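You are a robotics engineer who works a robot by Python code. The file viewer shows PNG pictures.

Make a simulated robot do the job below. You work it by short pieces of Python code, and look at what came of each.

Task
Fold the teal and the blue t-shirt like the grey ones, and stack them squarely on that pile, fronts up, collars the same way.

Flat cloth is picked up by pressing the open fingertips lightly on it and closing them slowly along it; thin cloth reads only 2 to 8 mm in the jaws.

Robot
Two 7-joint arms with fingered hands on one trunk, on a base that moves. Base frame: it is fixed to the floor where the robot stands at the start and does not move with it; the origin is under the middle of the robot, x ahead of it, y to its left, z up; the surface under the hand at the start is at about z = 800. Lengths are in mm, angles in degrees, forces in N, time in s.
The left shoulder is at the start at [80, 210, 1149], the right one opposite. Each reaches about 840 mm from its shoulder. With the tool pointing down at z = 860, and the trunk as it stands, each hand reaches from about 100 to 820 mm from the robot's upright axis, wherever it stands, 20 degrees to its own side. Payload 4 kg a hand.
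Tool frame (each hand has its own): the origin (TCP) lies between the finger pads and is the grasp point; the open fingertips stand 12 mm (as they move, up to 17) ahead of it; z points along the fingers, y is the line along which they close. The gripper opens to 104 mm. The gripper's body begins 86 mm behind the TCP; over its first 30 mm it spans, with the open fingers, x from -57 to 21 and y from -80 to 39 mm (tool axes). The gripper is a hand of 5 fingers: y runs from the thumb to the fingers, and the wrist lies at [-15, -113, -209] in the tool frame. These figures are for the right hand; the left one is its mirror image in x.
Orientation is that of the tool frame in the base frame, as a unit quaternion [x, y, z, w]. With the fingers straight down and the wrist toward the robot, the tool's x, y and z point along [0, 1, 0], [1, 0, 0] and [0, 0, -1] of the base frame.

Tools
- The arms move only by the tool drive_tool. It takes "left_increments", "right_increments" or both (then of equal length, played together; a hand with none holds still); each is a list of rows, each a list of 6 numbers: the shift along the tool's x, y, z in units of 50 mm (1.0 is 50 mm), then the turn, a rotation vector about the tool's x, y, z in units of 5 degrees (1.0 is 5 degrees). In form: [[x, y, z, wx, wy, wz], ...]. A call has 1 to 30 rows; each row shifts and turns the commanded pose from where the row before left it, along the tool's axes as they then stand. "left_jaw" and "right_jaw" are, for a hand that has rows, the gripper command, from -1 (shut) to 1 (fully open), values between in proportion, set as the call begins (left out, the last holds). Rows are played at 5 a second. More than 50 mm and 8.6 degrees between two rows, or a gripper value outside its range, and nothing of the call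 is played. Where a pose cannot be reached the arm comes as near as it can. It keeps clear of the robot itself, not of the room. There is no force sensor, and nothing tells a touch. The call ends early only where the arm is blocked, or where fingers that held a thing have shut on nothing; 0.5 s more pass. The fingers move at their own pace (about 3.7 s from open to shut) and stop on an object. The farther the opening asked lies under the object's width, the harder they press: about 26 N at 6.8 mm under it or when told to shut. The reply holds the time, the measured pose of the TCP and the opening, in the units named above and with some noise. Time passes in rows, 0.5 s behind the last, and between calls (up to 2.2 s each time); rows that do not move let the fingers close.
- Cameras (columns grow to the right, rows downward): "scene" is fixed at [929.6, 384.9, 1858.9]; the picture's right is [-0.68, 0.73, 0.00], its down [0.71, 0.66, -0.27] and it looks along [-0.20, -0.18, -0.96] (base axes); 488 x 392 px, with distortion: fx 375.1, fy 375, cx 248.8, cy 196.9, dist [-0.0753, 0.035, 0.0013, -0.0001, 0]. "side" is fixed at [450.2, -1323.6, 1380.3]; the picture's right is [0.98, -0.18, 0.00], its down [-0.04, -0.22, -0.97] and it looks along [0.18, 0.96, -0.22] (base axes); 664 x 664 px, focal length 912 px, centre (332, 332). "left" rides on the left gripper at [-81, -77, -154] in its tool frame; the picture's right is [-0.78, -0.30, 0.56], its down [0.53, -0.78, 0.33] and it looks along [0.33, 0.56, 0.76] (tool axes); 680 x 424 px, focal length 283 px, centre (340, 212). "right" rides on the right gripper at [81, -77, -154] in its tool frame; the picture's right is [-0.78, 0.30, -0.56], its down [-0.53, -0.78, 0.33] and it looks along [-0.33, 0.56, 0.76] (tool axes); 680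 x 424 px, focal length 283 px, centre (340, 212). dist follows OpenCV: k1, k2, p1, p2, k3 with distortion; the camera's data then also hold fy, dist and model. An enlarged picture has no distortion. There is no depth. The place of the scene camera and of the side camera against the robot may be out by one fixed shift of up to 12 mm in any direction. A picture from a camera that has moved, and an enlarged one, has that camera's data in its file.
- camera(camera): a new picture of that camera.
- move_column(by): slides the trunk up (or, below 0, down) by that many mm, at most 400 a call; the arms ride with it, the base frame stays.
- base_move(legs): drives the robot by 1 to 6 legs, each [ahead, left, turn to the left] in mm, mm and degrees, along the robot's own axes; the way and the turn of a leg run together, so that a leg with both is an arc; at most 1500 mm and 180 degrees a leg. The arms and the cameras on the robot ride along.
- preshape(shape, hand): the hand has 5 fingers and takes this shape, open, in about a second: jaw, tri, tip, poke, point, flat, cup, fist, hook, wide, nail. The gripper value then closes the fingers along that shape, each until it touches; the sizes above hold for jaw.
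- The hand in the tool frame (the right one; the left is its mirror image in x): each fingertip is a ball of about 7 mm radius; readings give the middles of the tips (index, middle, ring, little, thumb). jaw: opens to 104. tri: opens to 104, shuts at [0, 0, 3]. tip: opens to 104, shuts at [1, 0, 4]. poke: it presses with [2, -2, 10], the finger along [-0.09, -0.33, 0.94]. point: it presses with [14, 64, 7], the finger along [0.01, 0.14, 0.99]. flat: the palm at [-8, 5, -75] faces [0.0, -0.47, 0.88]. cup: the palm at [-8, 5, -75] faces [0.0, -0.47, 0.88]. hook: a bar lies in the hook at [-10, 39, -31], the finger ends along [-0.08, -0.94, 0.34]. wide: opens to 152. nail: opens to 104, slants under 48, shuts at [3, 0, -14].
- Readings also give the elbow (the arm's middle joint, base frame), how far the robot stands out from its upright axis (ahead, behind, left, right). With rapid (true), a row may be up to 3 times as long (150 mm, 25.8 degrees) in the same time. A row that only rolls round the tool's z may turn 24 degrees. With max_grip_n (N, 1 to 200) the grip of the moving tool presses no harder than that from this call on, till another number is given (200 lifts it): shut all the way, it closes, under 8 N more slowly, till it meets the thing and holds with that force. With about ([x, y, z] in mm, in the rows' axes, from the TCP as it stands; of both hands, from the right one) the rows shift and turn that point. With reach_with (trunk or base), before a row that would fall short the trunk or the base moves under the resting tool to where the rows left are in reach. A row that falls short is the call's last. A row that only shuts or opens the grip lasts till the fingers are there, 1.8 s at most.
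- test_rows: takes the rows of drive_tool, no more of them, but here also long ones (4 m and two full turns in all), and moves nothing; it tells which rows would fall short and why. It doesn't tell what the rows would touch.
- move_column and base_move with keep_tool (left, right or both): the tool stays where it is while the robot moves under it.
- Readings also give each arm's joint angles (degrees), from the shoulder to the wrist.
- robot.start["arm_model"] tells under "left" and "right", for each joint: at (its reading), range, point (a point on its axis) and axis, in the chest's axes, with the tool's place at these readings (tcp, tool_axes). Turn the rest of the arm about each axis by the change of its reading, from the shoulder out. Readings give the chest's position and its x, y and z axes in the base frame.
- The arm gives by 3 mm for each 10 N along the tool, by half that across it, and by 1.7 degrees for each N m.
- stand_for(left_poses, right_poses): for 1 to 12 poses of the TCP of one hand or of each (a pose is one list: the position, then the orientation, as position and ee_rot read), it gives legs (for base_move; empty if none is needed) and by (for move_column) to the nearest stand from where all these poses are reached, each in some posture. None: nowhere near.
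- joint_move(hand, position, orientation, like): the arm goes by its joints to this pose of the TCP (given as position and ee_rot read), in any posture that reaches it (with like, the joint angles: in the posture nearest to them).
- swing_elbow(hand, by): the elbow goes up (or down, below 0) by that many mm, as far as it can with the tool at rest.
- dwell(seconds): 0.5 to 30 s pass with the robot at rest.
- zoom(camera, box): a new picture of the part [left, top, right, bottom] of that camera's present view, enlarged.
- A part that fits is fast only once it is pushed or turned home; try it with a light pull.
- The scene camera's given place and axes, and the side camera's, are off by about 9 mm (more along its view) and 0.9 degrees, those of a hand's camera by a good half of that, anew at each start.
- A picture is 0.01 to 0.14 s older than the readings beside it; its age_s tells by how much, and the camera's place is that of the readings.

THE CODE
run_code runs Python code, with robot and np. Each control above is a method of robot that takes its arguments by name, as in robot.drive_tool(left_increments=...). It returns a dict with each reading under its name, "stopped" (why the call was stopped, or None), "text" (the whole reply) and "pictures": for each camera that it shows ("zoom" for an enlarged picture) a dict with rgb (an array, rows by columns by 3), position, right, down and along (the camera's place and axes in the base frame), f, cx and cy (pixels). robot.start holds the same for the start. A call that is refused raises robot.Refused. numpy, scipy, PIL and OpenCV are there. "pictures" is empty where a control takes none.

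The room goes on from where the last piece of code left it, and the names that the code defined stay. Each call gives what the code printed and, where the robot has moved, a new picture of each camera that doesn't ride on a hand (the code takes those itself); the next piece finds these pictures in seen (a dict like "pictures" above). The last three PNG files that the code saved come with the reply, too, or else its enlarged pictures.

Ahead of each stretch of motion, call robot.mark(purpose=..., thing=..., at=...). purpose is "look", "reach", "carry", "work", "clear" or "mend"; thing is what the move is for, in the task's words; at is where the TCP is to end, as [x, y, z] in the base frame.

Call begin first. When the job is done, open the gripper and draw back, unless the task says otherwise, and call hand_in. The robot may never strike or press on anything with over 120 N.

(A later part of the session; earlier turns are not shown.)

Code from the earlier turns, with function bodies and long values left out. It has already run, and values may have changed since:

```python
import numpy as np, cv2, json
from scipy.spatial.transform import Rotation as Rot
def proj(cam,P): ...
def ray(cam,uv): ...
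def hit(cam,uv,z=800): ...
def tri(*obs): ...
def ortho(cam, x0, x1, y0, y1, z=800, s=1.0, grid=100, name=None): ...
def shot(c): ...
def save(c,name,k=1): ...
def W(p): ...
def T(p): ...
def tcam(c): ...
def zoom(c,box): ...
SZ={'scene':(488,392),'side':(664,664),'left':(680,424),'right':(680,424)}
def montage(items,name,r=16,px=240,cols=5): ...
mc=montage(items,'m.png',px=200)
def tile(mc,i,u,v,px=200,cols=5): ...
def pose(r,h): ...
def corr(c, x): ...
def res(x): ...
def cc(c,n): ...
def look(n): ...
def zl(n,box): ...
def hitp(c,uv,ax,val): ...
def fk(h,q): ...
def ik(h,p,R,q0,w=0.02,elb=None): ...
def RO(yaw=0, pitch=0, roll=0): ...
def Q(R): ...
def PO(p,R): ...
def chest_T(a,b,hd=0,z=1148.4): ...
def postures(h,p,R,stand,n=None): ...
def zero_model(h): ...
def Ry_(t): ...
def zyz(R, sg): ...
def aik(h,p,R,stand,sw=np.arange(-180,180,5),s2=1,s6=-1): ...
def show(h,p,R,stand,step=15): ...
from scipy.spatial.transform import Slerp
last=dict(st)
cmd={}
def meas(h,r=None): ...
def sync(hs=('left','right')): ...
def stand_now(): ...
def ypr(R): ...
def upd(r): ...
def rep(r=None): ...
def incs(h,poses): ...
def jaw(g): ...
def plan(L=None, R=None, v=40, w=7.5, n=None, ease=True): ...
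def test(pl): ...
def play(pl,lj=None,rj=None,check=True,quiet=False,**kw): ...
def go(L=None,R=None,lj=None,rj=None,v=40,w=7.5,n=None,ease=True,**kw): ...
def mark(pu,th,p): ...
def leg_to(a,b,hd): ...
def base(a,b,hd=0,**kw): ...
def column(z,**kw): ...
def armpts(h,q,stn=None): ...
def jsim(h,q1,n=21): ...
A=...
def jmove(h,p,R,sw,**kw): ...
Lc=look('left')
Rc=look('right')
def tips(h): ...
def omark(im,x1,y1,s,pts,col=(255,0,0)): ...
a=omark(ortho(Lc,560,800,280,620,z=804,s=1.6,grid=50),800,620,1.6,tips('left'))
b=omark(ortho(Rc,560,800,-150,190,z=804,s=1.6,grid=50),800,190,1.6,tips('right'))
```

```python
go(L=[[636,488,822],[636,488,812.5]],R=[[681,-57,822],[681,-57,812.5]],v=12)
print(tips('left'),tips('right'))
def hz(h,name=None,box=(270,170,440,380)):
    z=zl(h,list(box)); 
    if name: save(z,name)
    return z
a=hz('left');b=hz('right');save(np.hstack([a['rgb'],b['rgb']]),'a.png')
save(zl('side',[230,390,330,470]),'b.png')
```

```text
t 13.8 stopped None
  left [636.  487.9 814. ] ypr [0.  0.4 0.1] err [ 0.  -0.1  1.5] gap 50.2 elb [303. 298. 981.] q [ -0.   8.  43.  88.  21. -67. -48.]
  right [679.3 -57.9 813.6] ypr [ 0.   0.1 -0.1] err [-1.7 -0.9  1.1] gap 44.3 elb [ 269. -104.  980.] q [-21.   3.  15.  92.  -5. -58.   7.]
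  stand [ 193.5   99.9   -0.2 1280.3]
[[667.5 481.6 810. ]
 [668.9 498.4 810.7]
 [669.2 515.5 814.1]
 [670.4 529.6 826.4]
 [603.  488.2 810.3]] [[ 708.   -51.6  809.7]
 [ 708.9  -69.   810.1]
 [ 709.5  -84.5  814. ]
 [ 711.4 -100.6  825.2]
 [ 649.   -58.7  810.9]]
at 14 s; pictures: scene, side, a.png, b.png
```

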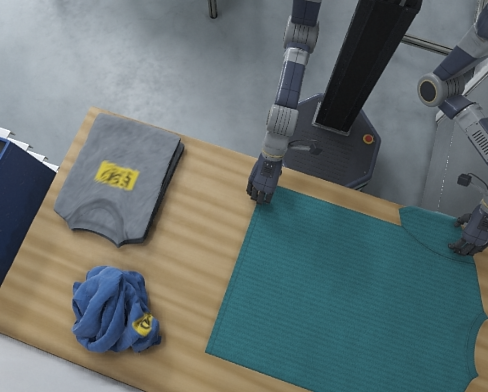

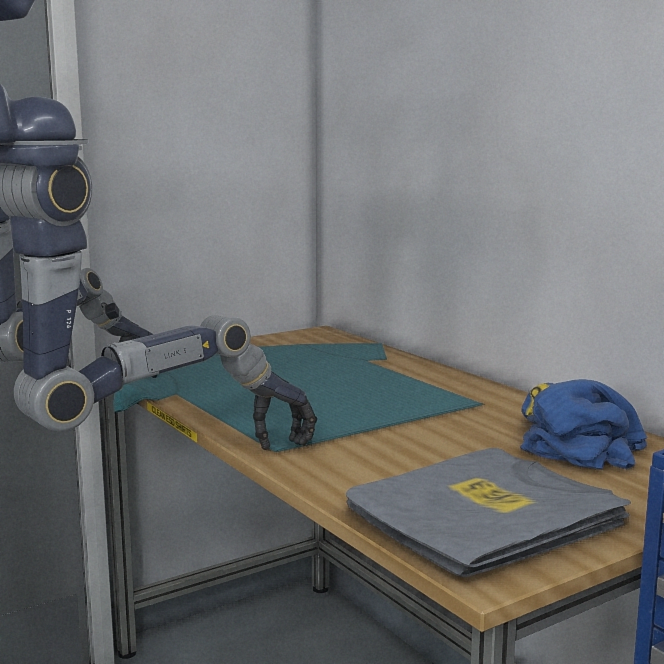

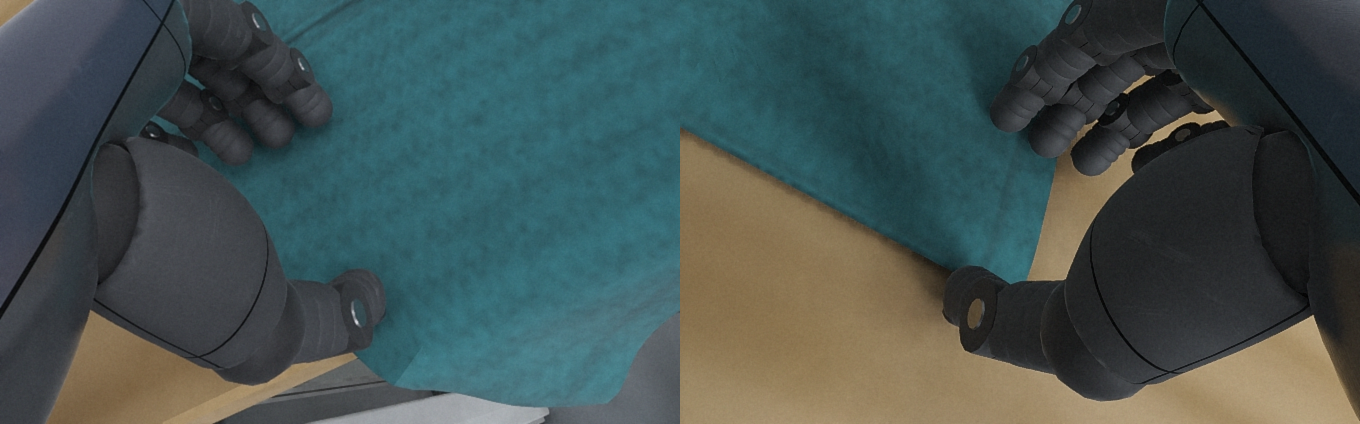

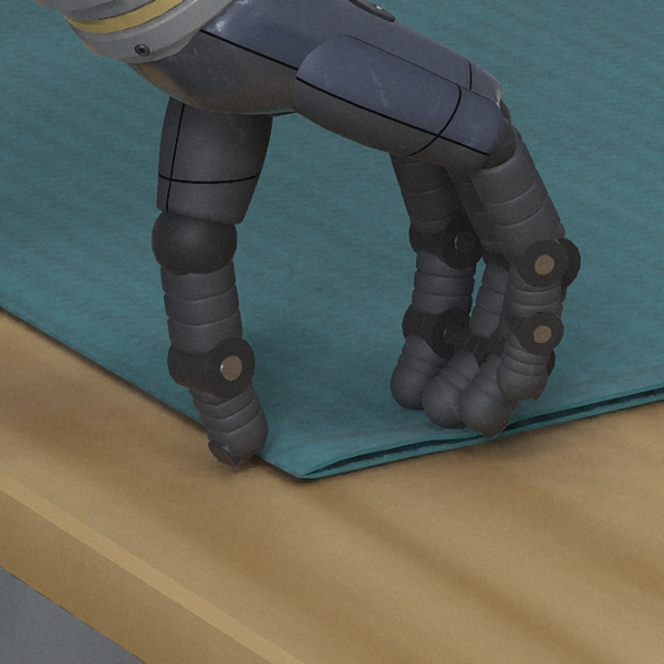

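```python
def pinch(hs,gaps,bias=1.0,dz=-1.0,extra=2,**kw):
    # bias +1: fingers stay, thumb sweeps; -1: thumb stays
    N=int(np.ceil(max(gaps)/5.6))+extra; pl={}
    for h,g in zip(hs,gaps):
        p,R=cmd[h]; y=R[:,1].copy(); y[2]=0; b=bias[h] if isinstance(bias,dict) else bias
        pl[h]=[(p+y*b*min(2.8*(i+1),(g-6)/2)+np.array([0,0,dz*min(1,(i+1)/2)]),R) for i in range(N)]
    return play(pl,lj=0 if 'left' in hs else None,rj=0 if 'right' in hs else None,**kw)
def hands(name='a.png'):
    a=hz('left');b=hz('right');save(np.hstack([a['rgb'],b['rgb']]),name)
mark('work','teal t-shirt',[700,-57,812])
pinch(['left','right'],[50,44],bias=0.9)
hands()
save(zl('side',[230,390,330,470]),'b.png')
```

```text
t 16.7 stopped None
  left [655.9 487.8 814.3] ypr [-0.2  0.1  0.2] err [ 0.1 -0.2  2.8] gap 0.0 elb [323. 299. 984.] q [  0.  12.  42.  85.  18. -67. -47.]
  right [696.6 -57.8 814.1] ypr [ 0.  -0.1 -0.1] err [-1.5 -0.8  2.6] gap 0.0 elb [286. -98. 980.] q [-20.   6.  15.  88.  -5. -58.   6.]
  stand [ 193.5   99.9   -0.2 1280.2]
at 17 s; pictures: scene, side, a.png, b.png
```

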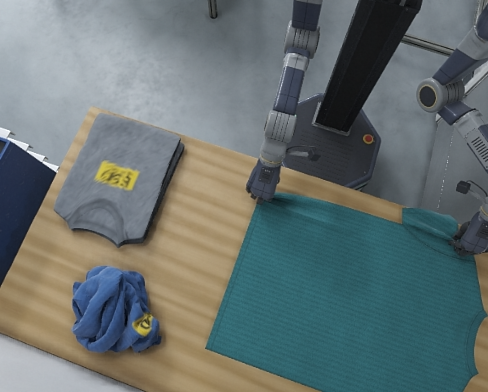

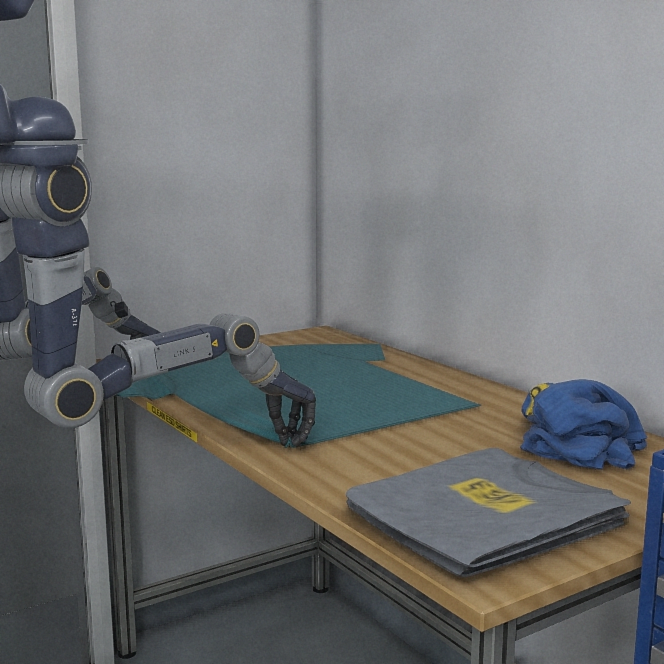

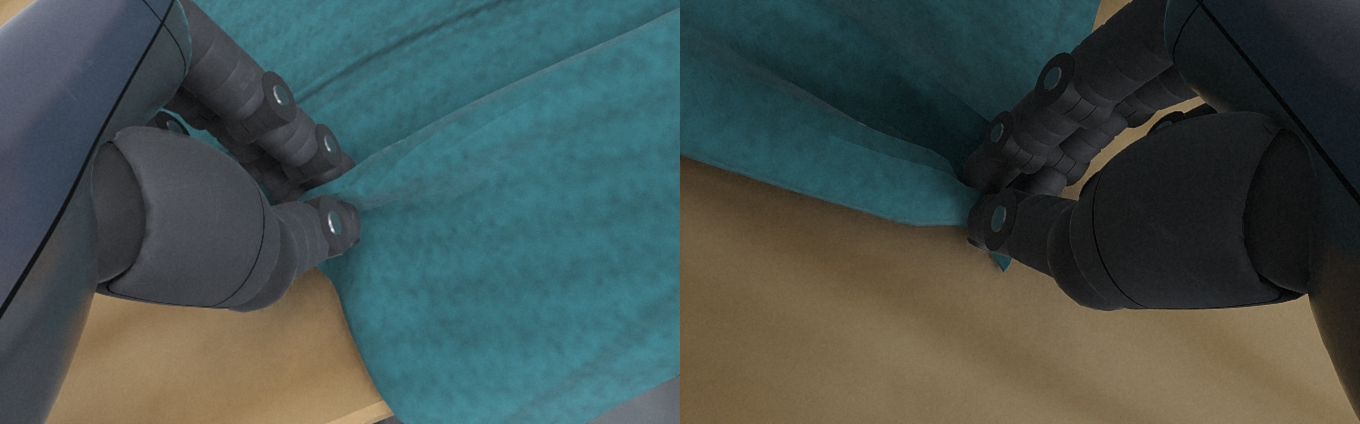

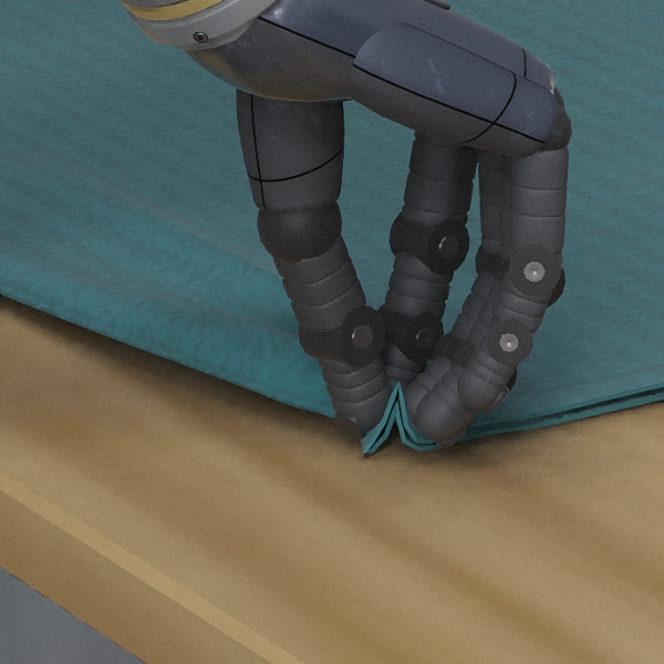

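```python
def top(name='o.png',z=804,s=0.8,cam='scene',reg=(550,1350,-750,750),grid=100):
    c=look(cam); im=ortho(c,*reg,z=z,s=s,grid=grid); save(im,name); return c
def mosaic(name='o.png',reg=(550,1320,-250,720),z=804,s=1.2,grid=50,cam='scene',nz=2):
    # ortho map from enlarged pictures
    w,h=SZ[cam]; out=None
    for i in range(nz+1):
        for j in range(nz+1):
            l=w/nz*(i/nz)*(nz-1); t=h/nz*(j/nz)*(nz-1)
            c=zl(cam,[l,t,l+w/nz,t+h/nz]); im=ortho(c,*reg,z=z,s=s,grid=0)
            c2=dict(c); m=np.zeros(c['rgb'].shape,np.uint8); m[3:-3,3:-3]=255; c2['rgb']=m
            mk=ortho(c2,*reg,z=z,s=s,grid=0)[...,0]>250
            if out is None: out=np.zeros_like(im)
            out[mk]=im[mk]
    raw=out.copy()
    if grid: out=gridon(out,reg,s,grid)
    if name: save(out,name)
    return raw
def gridon(im,reg,s,grid):
    x0,x1,y0,y1=reg; ov=im.copy()
    X=range(int(np.ceil(x0/grid))*grid,int(x1)+1,grid);Y=range(int(np.ceil(y0/grid))*grid,int(y1)+1,grid)
    for x in X: r=int(round((x1-x)*s)); cv2.line(ov,(0,r),(im.shape[1],r),(255,255,255),1)
    for y in Y: c=int(round((y1-y)*s)); cv2.line(ov,(c,0),(c,im.shape[0]),(255,255,255),1)
    im=cv2.addWeighted(im,0.82,ov,0.18,0)
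    for x in X: r=int(round((x1-x)*s)); cv2.putText(im,str(x),(2,r-2),0,0.4,(255,0,0),1)
    for y in Y: c=int(round((y1-y)*s)); cv2.putText(im,str(y),(c+2,12),0,0.4,(255,0,0),1)
    return im
_=mosaic()
save(ortho(look('side'),550,1320,-250,720,z=804,s=1.0,grid=50),'b.png')
```

```text
at 17 s; pictures: o.png, b.png
```

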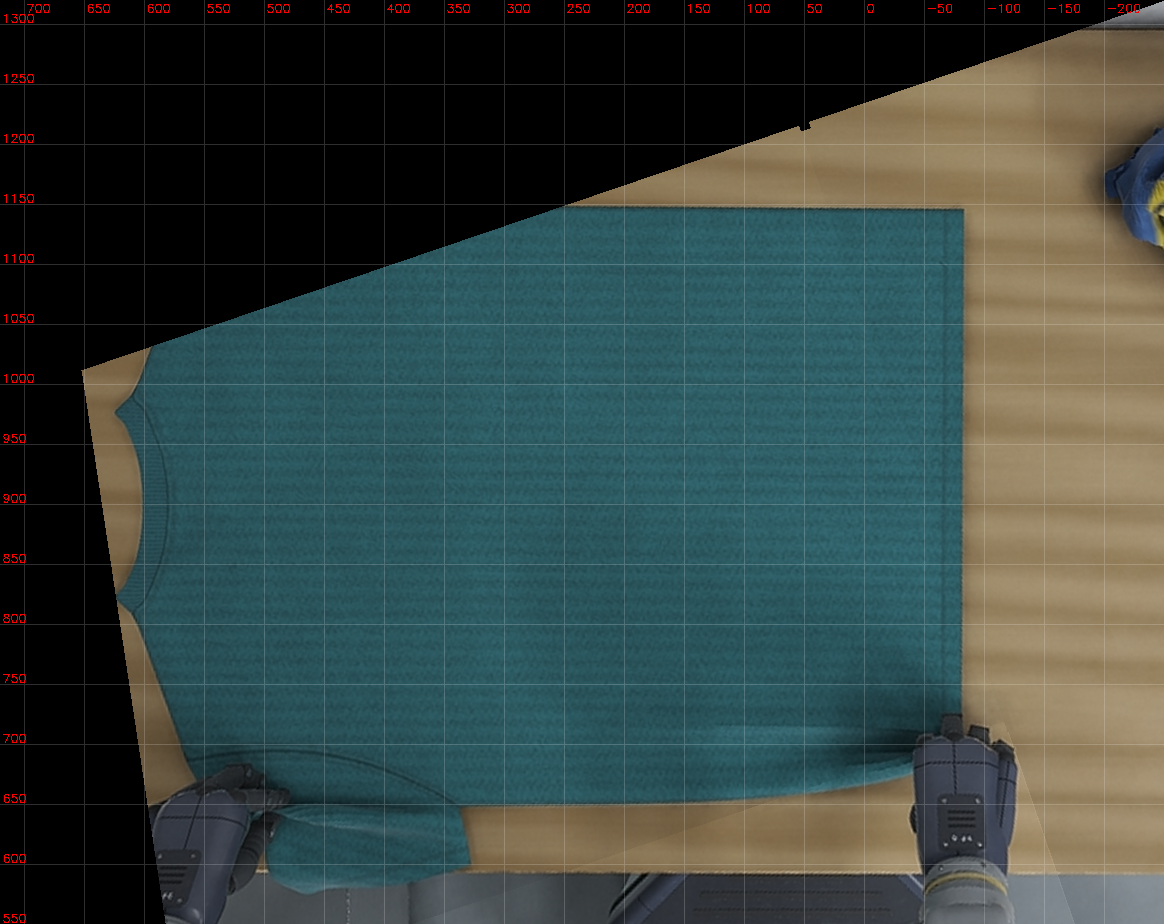

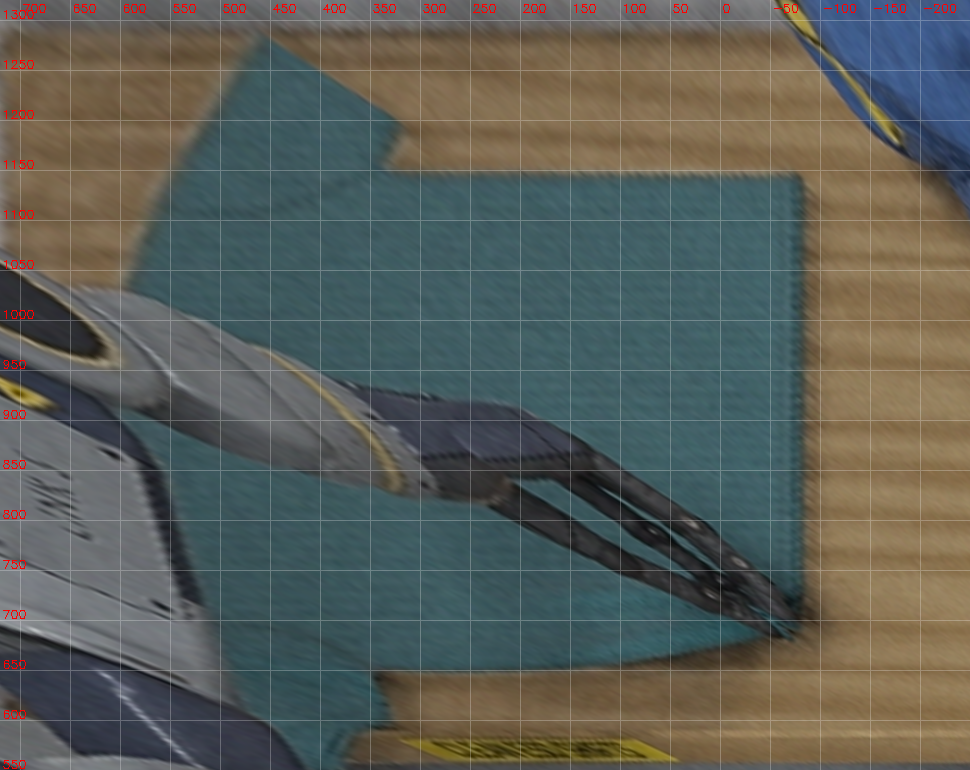

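```python
def arc(h,a1,z1,N,k=0.95,b1=None,R1=None):
    p,R=cmd[h]; out=[]; sl=Slerp([0,1],Rot.from_matrix([R,R if R1 is None else R1]))
    for i in range(1,N+1):
        s=i/N; s=0.5*s+0.5*(3*s*s-2*s**3); th=np.pi*s; u=(1-np.cos(th))/2
        out.append((np.array([p[0]+(a1-p[0])*u,p[1]+((b1 if b1 is not None else p[1])-p[1])*u,p[2]+(z1-p[2])*u+k*abs(a1-p[0])/2*np.sin(th)]),sl(s).as_matrix()))
    return out
pl={'left':arc('left',855,824,18),'right':arc('right',814,822,18)}
mark('work','teal t-shirt',[814,-57,822])
play(pl)
hands()
_=mosaic()
save(zl('side',[100,300,400,500]),'b.png',1.4)
```

```text
t 21.6 stopped None
  left [855.  488.4 823.4] ypr [ 0. -0.  0.] err [ 0.   0.4 -0.6] gap 0.0 elb [ 486.  343. 1069.] q [ 11.  48.  34.  36.  -1. -49. -42.]
  right [813.2 -57.5 822. ] ypr [0.  0.1 0.1] err [-0.8 -0.5  0. ] gap 0.0 elb [ 397.  -67. 1008.] q [-16.  29.  18.  63.  -8. -54.  -1.]
  stand [ 193.5   99.9   -0.2 1280.2]
at 22 s; pictures: scene, side, a.png, o.png, b.png
```

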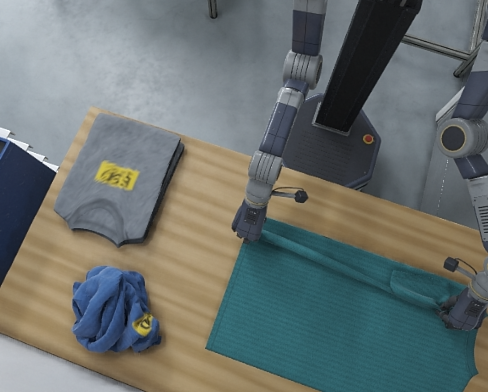

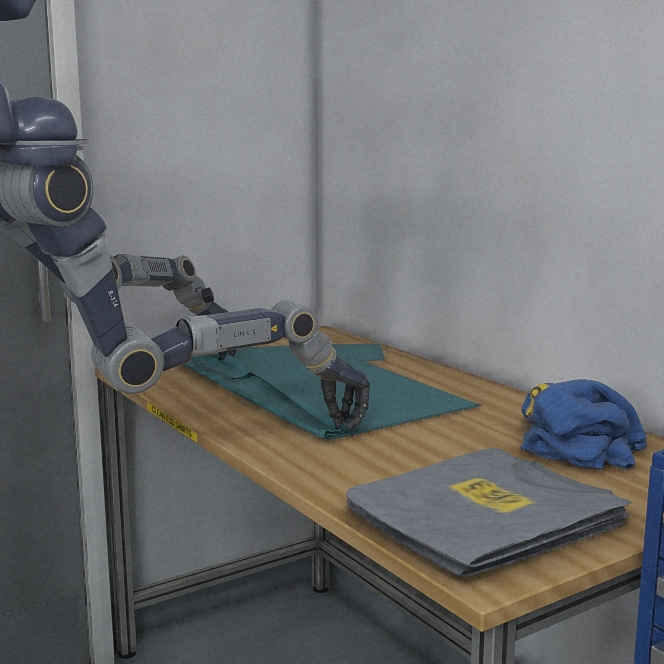

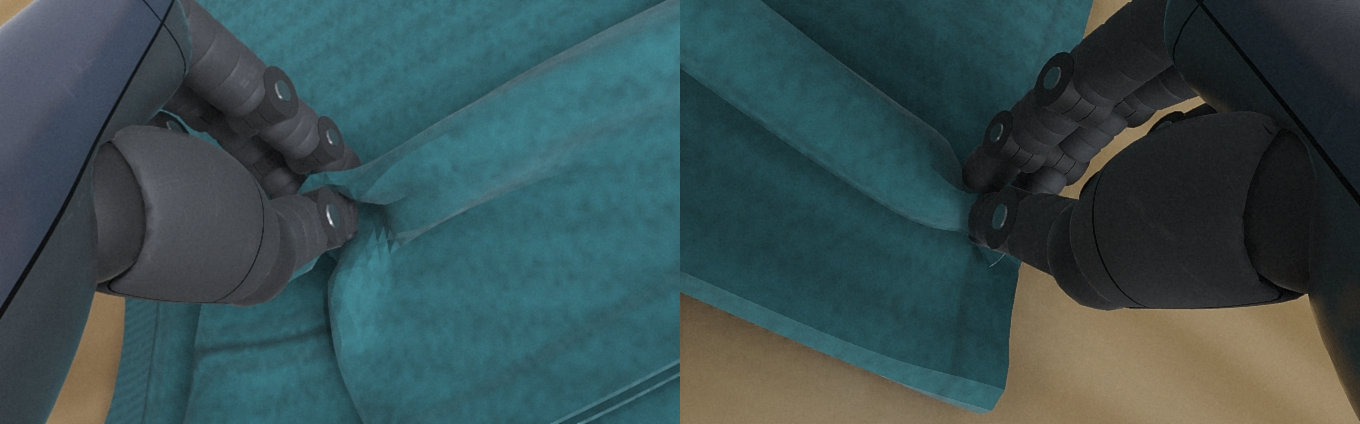

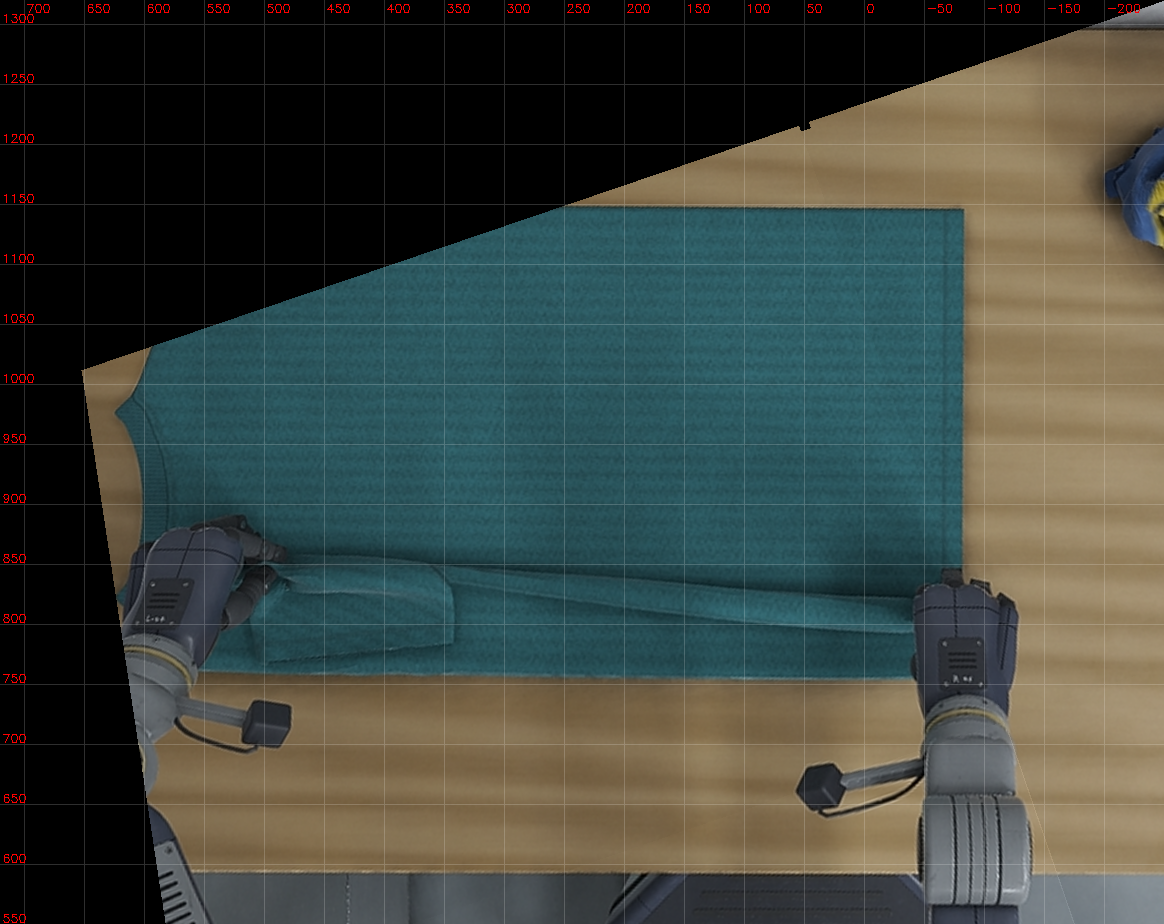

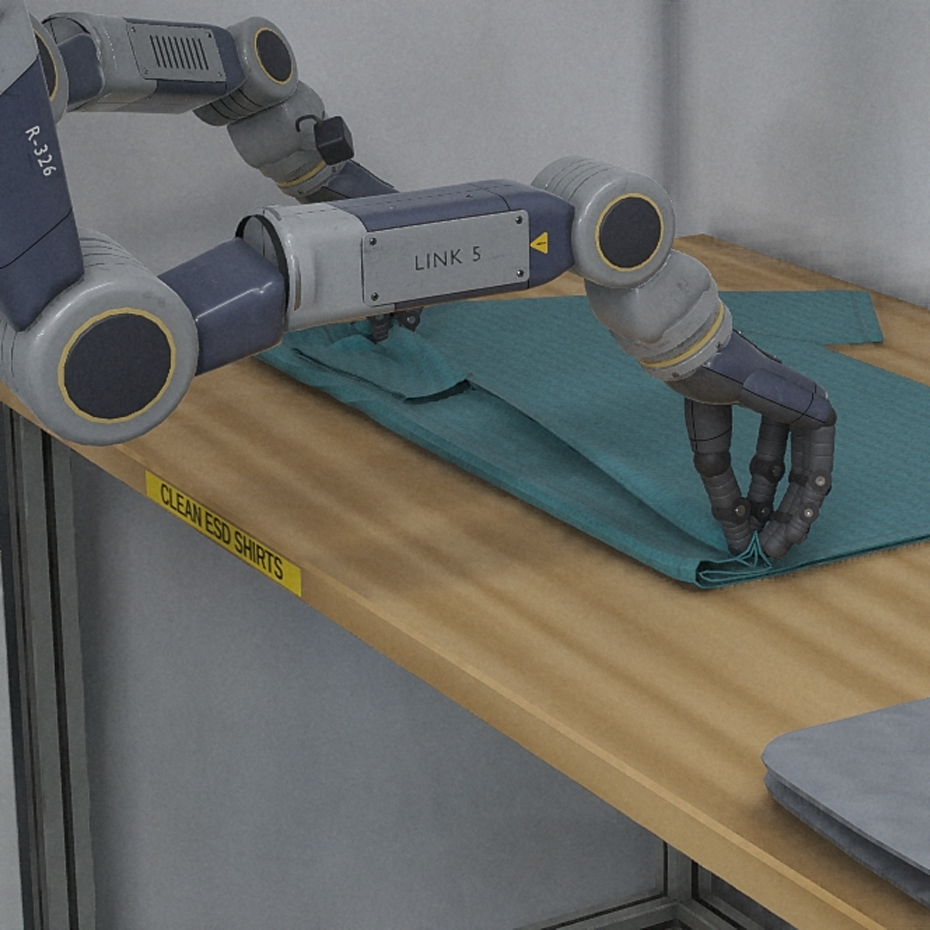

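```python
mark('clear','teal t-shirt',[880,-57,870])
pl=plan(L=[([875,488,830],RO(0,5)),([905,488,834],RO(0,12)),([925,485,880],RO(0,15))],R=[([834,-57,827],RO()),([864,-57,829],RO()),([890,-57,875],RO())],v=7,n=16)
play(pl,lj=44,rj=44)
_=mosaic()
save(zl('side',[150,300,400,500]),'b.png',1.4)
```

```text
t 25.2 stopped None
  left [925.2 484.8 878.9] ypr [-0.1 14.9  0.1] err [ 0.2 -0.2 -1.1] gap 44.7 elb [ 502.  345. 1086.] q [ 11.  53.  36.  32.  10. -39. -51.]
  right [888.9 -57.9 875. ] ypr [ 0.   0.2 -0. ] err [-1.1 -0.9  0. ] gap 44.5 elb [ 472.  -64. 1058.] q [-11.  46.  17.  47. -11. -54.  -2.]
  stand [ 193.5   99.9   -0.2 1280.2]
at 25 s; pictures: scene, side, o.png, b.png
```

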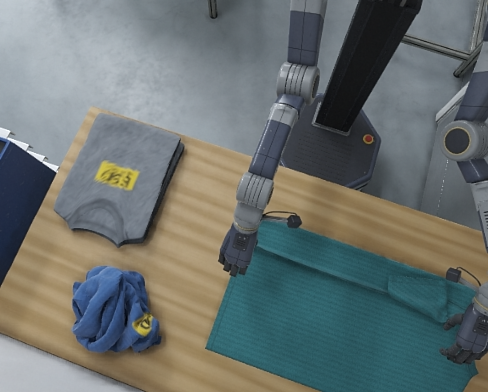

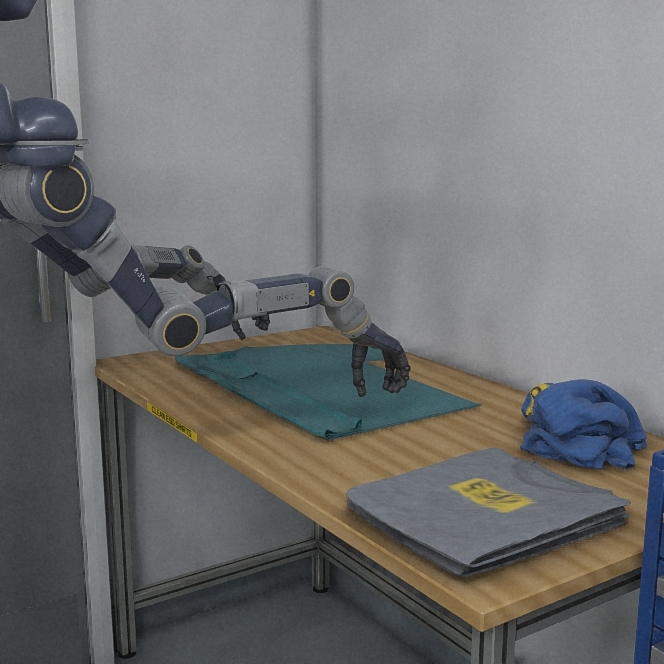

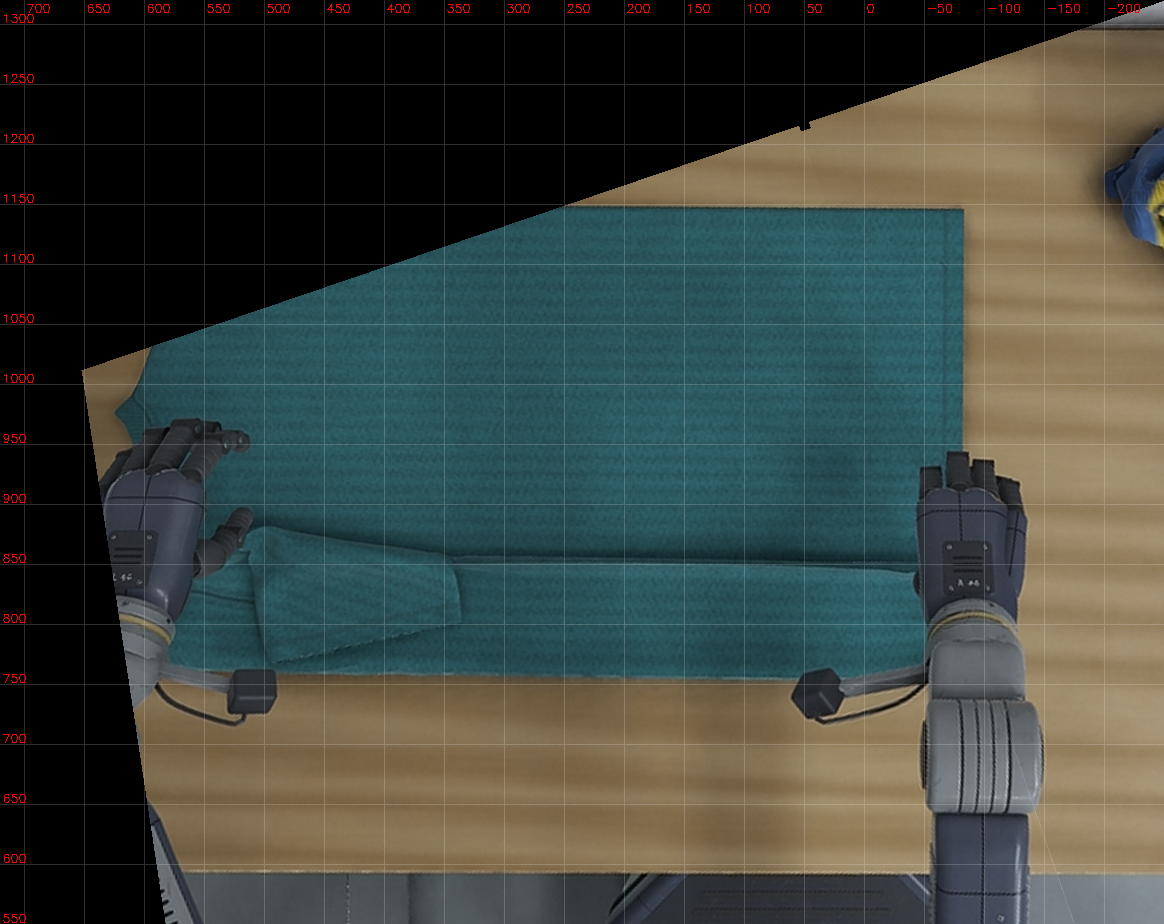

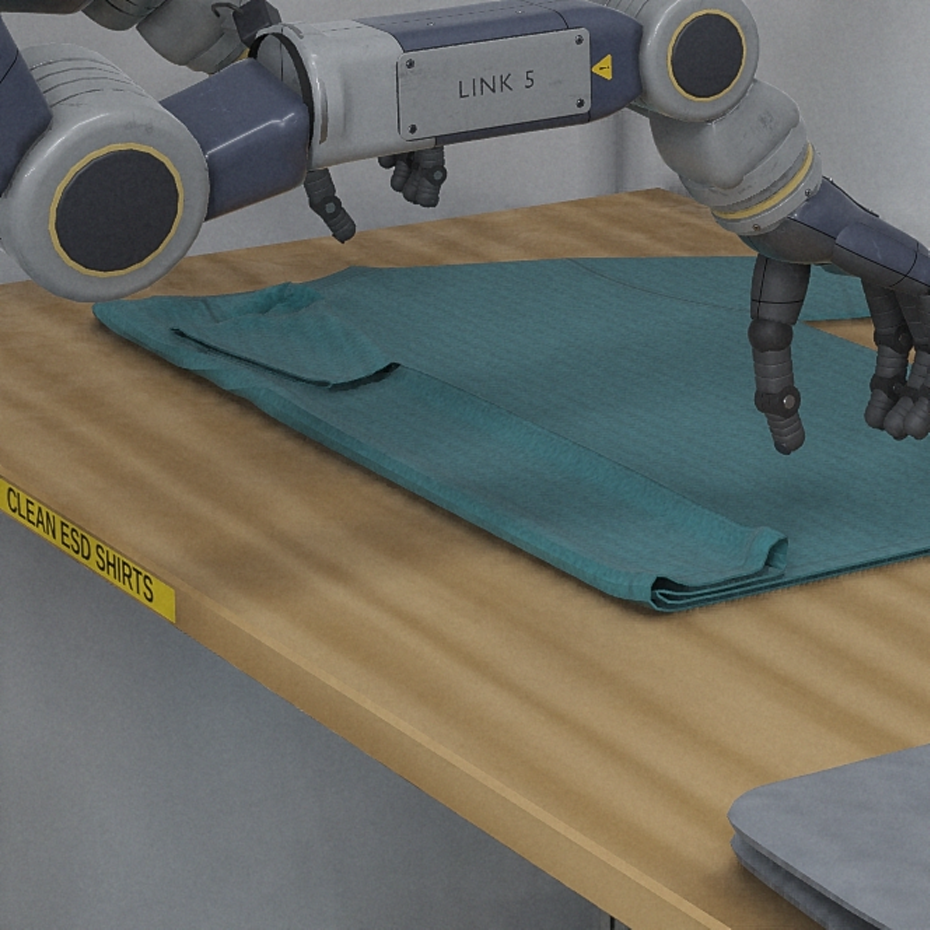

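```python
Lc=look('left');Rc=look('right');save(Lc,'l.png',1.5);save(Rc,'r.png',1.5)
def feas(h,p,R,stn,both=True):
    out=[]
    for s2 in((1,-1) if both else (1,)):
        r=aik(h,p,R,stn,np.arange(-150,151,10),s2=s2)
        if r is None: return 'out of reach'
        q,mg,El,sw=r; ok=(mg>3)
        out.append(f"s2={s2}: sw {sw[ok].tolist()} q4={q[0,3]:.0f}")
    return ' '.join(out)
for stn in[(510,120,0,1280)]:
    for h,p,R in[('left',[1190,483,812],RO()),('left',[1040,483,940],RO(0,15)),('left',[900,483,825],RO(0,30)),('right',[1125,-57,812],RO()),('right',[975,-57,825],RO(0,30))]:
        print(h,p,feas(h,p,R,stn))
```

```text
left [1190, 483, 812] s2=1: sw [-140, -130, -120, -110, -100, -90, -80, -70, -60, -50, -40, -30, -20, -10, 0, 10, 20, 30, 40, 50, 60, 70, 80, 90, 100, 110, 120, 130, 140] q4=25 s2=-1: sw [] q4=25
left [1040, 483, 940] s2=1: sw [-130, -120, -110, -100, -90, -80, -70, -60, -50, -40, -30, -20, -10, 0, 10, 20, 30, 40, 50, 60, 70, 80, 90, 100, 110, 120, 130] q4=96 s2=-1: sw [30, 40, 50, 60, 70] q4=96
left [900, 483, 825] s2=1: sw [-100, -90, -80, -70, -60, -50, -40, -30] q4=92 s2=-1: sw [-10, 0, 10, 20, 30, 40, 50, 60, 70, 90, 100, 110] q4=92
right [1125, -57, 812] s2=1: sw [-130, -120, -110, -100, -90, -80, -70, -60, -50, -40, -30, -20, -10, 0, 10, 20, 30, 40, 50, 60, 70, 80, 90, 100, 110, 120, 130] q4=62 s2=-1: sw [] q4=62
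right [975, -57, 825] s2=1: sw [-90, -80, -70, -60, 40, 50, 60, 70, 80, 90] q4=95 s2=-1: sw [-80, -70, -60, -50, -40, -30, -20, -10, 0, 10, 20, 30, 40, 50, 60] q4=95
at 25 s; pictures: l.png, r.png
```

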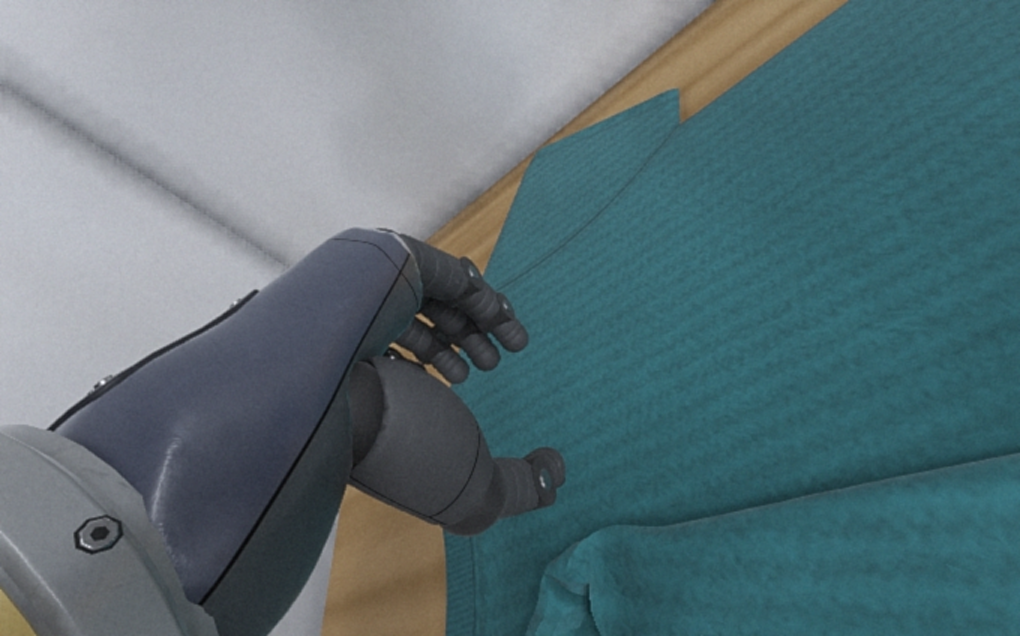

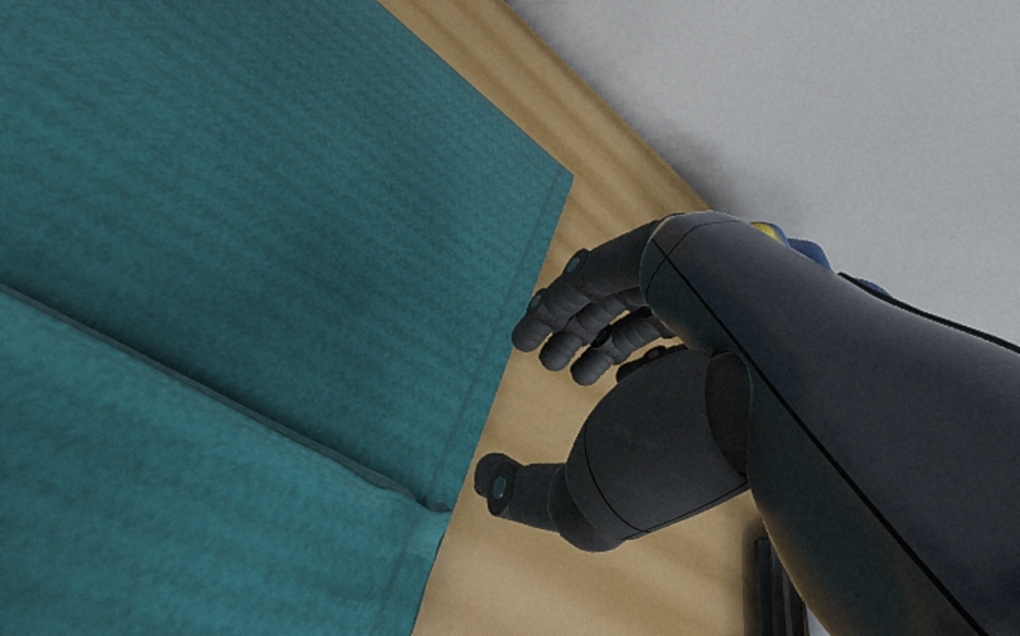

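```python
mark('reach','teal t-shirt',[1188,483,830])
base(485,110,0)
column(1255)
Lc=look('left');Rc=look('right')
a=omark(ortho(Lc,1050,1320,280,620,z=804,s=1.6,grid=50),1320,620,1.6,tips('left'))
b=omark(ortho(Rc,1050,1320,-150,190,z=804,s=1.6,grid=50),1320,190,1.6,tips('right'))
save(np.hstack([a,b]),'a.png')
print(feas('left',[1188,483,812],RO(),stand_now()))
```

```text
t 28.2 stopped None
  left [1216.   497.5  879.4] ypr [ 0.  15.   0.1] err [0. 0. 0.] gap 44.7 elb [ 793.  356. 1087.] q [ 11.  53.  36.  32.  10. -39. -51.]
  right [1179.9  -46.3  875.2] ypr [ 0.   0.2 -0. ] err [0. 0. 0.] gap 44.5 elb [ 763.  -53. 1058.] q [-11.  46.  17.  47. -11. -54.  -2.]
  stand [ 485.6  116.7    0.1 1280.2]
t 29.2 stopped None
  left [1216.   497.6  854.4] ypr [ 0.  15.1  0. ] err [0. 0. 0.] gap 44.7 elb [ 793.  357. 1062.] q [ 11.  53.  36.  32.  10. -38. -51.]
  right [1179.6  -46.4  850.1] ypr [ 0.2  0.2 -0. ] err [0. 0. 0.] gap 44.5 elb [ 763.  -53. 1033.] q [-11.  46.  17.  47. -11. -54.  -2.]
  stand [ 485.6  116.7    0.1 1255.1]
s2=1: sw [-140, -130, -120, -110, -100, -90, -80, -70, -60, -50, -40, -30, -20, -10, 0, 10, 20, 30, 40, 50, 60, 70, 80, 90, 100, 110, 120, 130, 140] q4=18 s2=-1: sw [] q4=18
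at 29 s; pictures: scene, side, a.png
```

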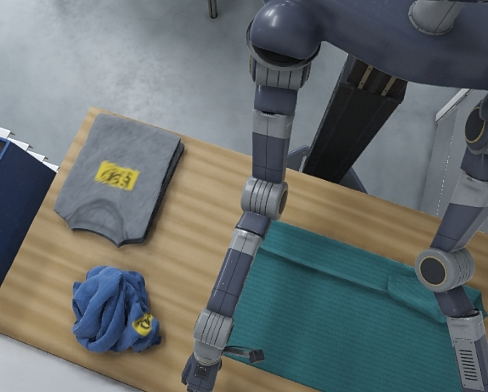

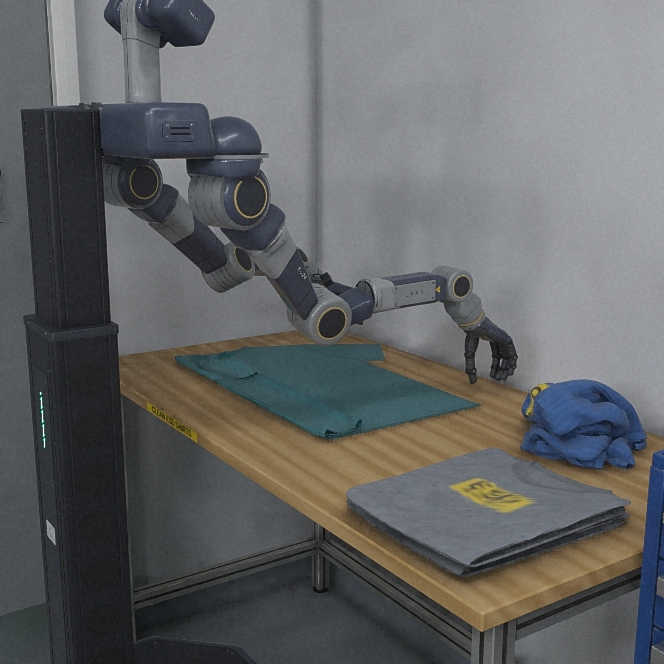

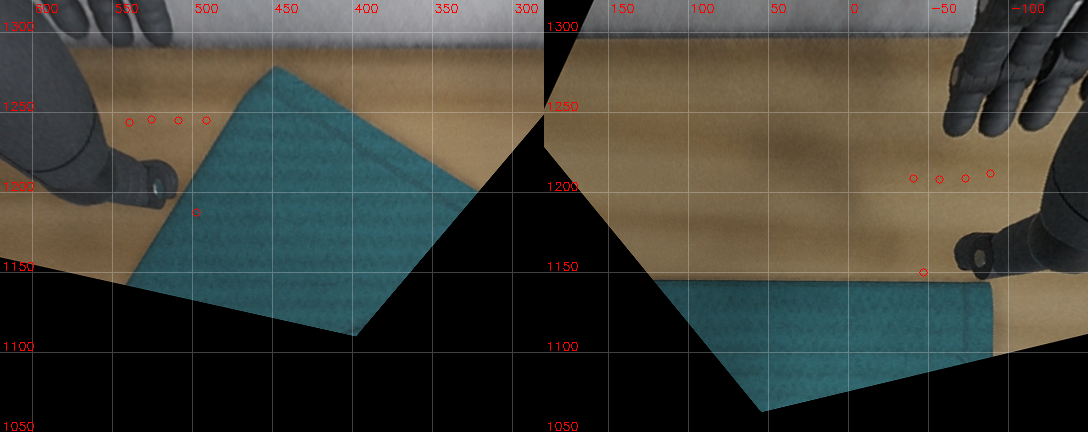

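```python
go(L=[([1184,472,826],RO()),([1184,472,812.5],RO())],R=[([1122,-59,826],RO()),([1122,-59,812.5],RO())],rj=36,v=14)
mark('work','teal t-shirt',[1107,-59,812])
pinch(['left','right'],[46,38],bias=-1.0)
hands()
save(zl('side',[430,350,530,430]),'b.png')
_=mosaic()
```

```text
t 31.2 stopped None
  left [1184.4  471.9  814.3] ypr [0.2 0.1 0.1] err [ 0.4 -0.1  1.8] gap 44.7 elb [ 800.  357. 1071.] q [ 11.  55.  31.  26.  -6. -45. -34.]
  right [1121.8  -58.9  813. ] ypr [0.  0.2 0.1] err [-0.2  0.1  0.5] gap 37.6 elb [706. -59. 992.] q [-13.  33.  18.  61.  -7. -55.  -3.]
  stand [ 485.6  116.6    0.1 1255.2]
t 33.9 stopped None
  left [1164.7  471.8  815.2] ypr [0.2 0.2 0.1] err [ 0.7 -0.2  3.7] gap 0.0 elb [ 784.  345. 1050.] q [  8.  50.  32.  35.  -4. -49. -35.]
  right [1106.1  -58.7  813.8] ypr [0.2 0.2 0.1] err [0.1 0.3 2.3] gap 0.0 elb [692. -60. 985.] q [-14.  30.  18.  65.  -7. -56.  -3.]
  stand [ 485.6  116.6    0.1 1255.1]
at 34 s; pictures: scene, side, a.png, b.png, o.png
```

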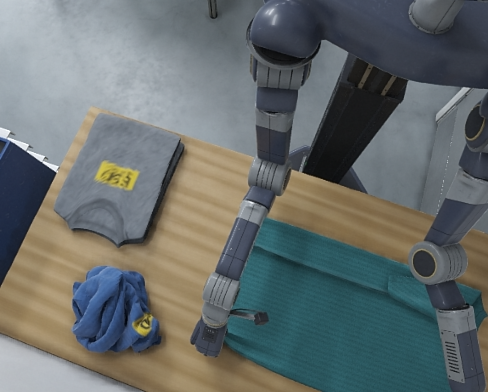

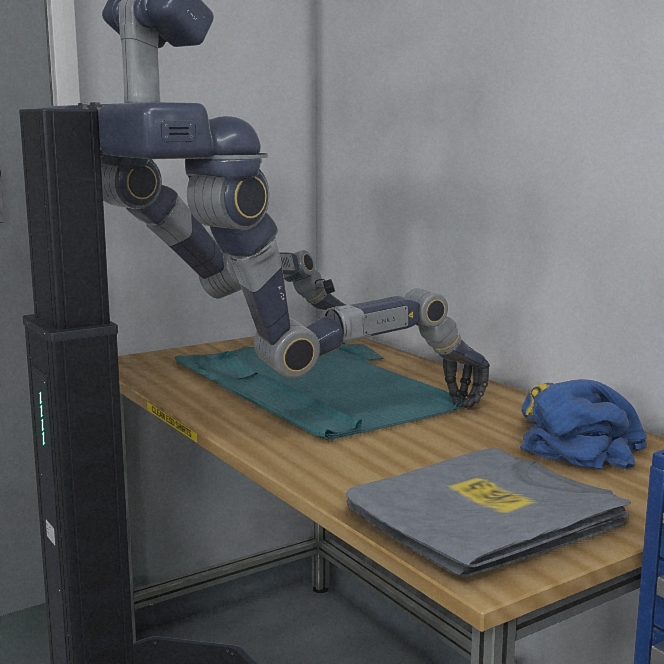

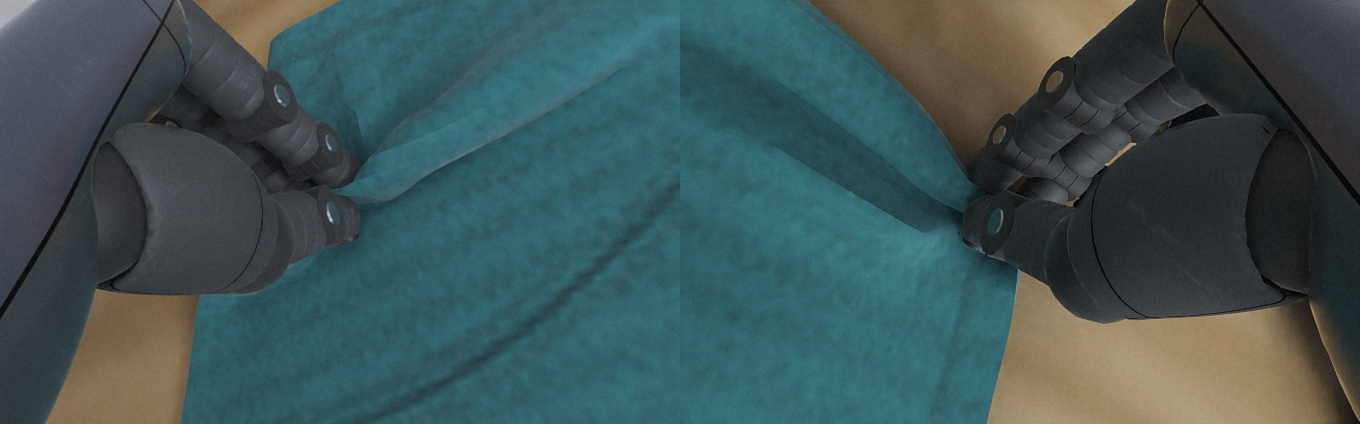

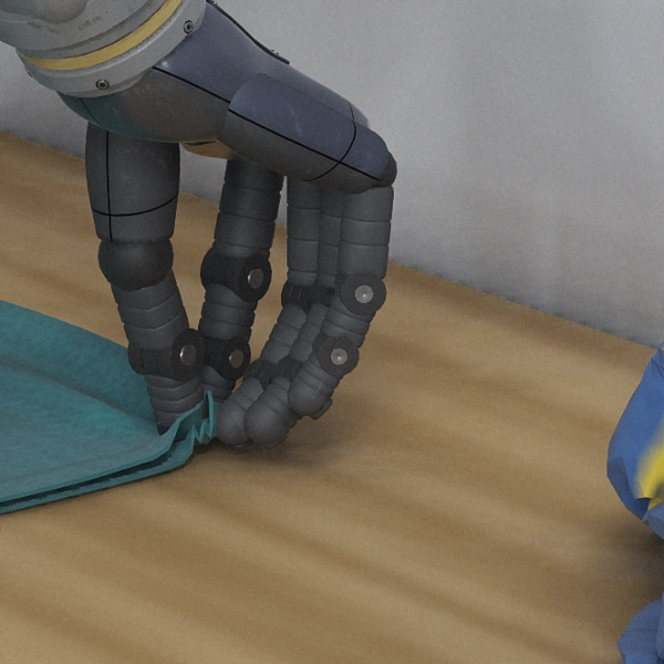

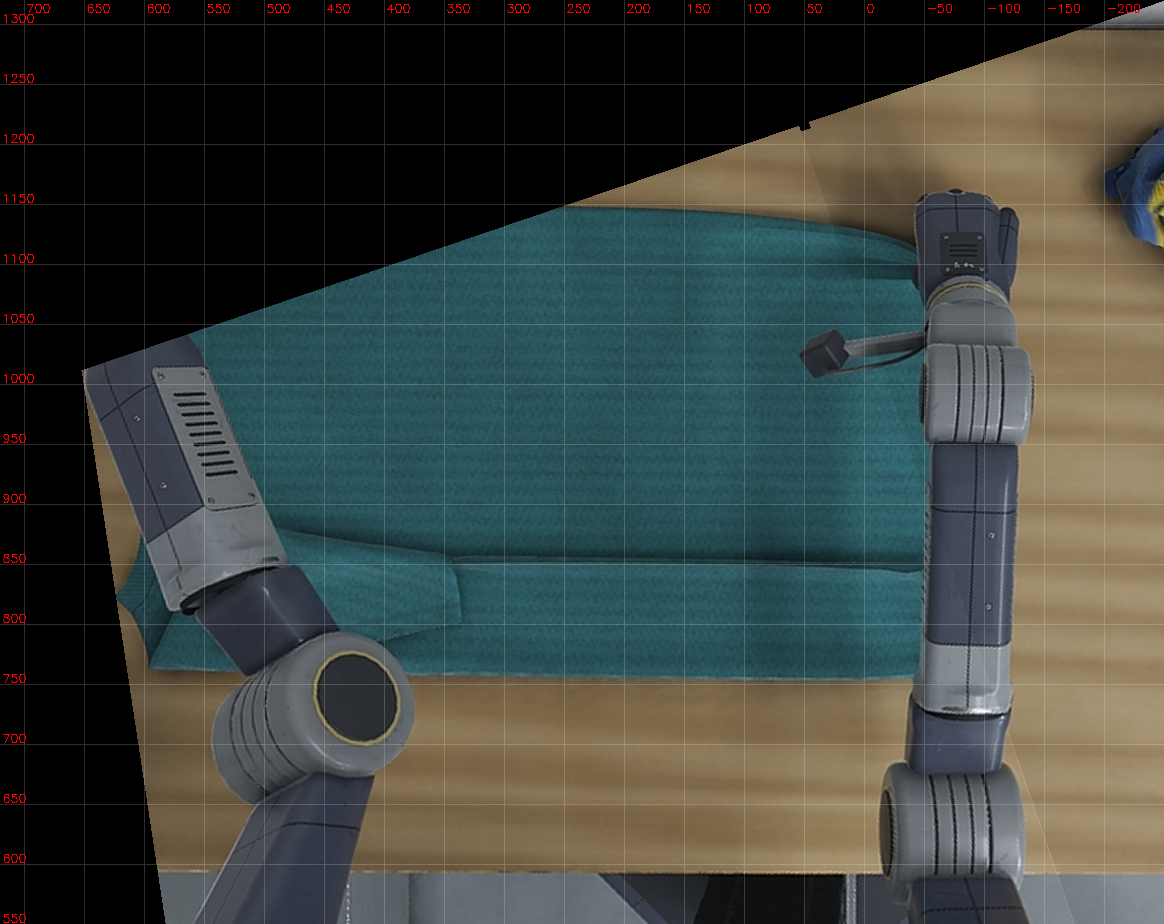

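```python
pl={'left':arc('left',920,826,20,R1=RO(0,30)),'right':arc('right',973,823,20,R1=RO(0,30))}
print(test(pl))
mark('work','teal t-shirt',[973,-59,823])
play(pl)
hands()
_=mosaic()
save(zl('side',[150,300,450,500]),'b.png',1.4)
```

```text
every row is in reach
t 38.5 stopped None
  left [919.6 471.3 826.3] ypr [-0.1 29.7  0.2] err [-0.4 -0.7  0.3] gap 0.0 elb [465. 323. 972.] q [ -7. -16.  40.  95.  71. -36. -70.]
  right [973.3 -58.8 823. ] ypr [-0.2 30.   0.1] err [0.3 0.2 0. ] gap 0.0 elb [ 473. -118.  970.] q [-14. -15.   6.  96. -27. -17.  31.]
  stand [ 485.6  116.7    0.1 1255.3]
at 39 s; pictures: scene, side, a.png, o.png, b.png
```

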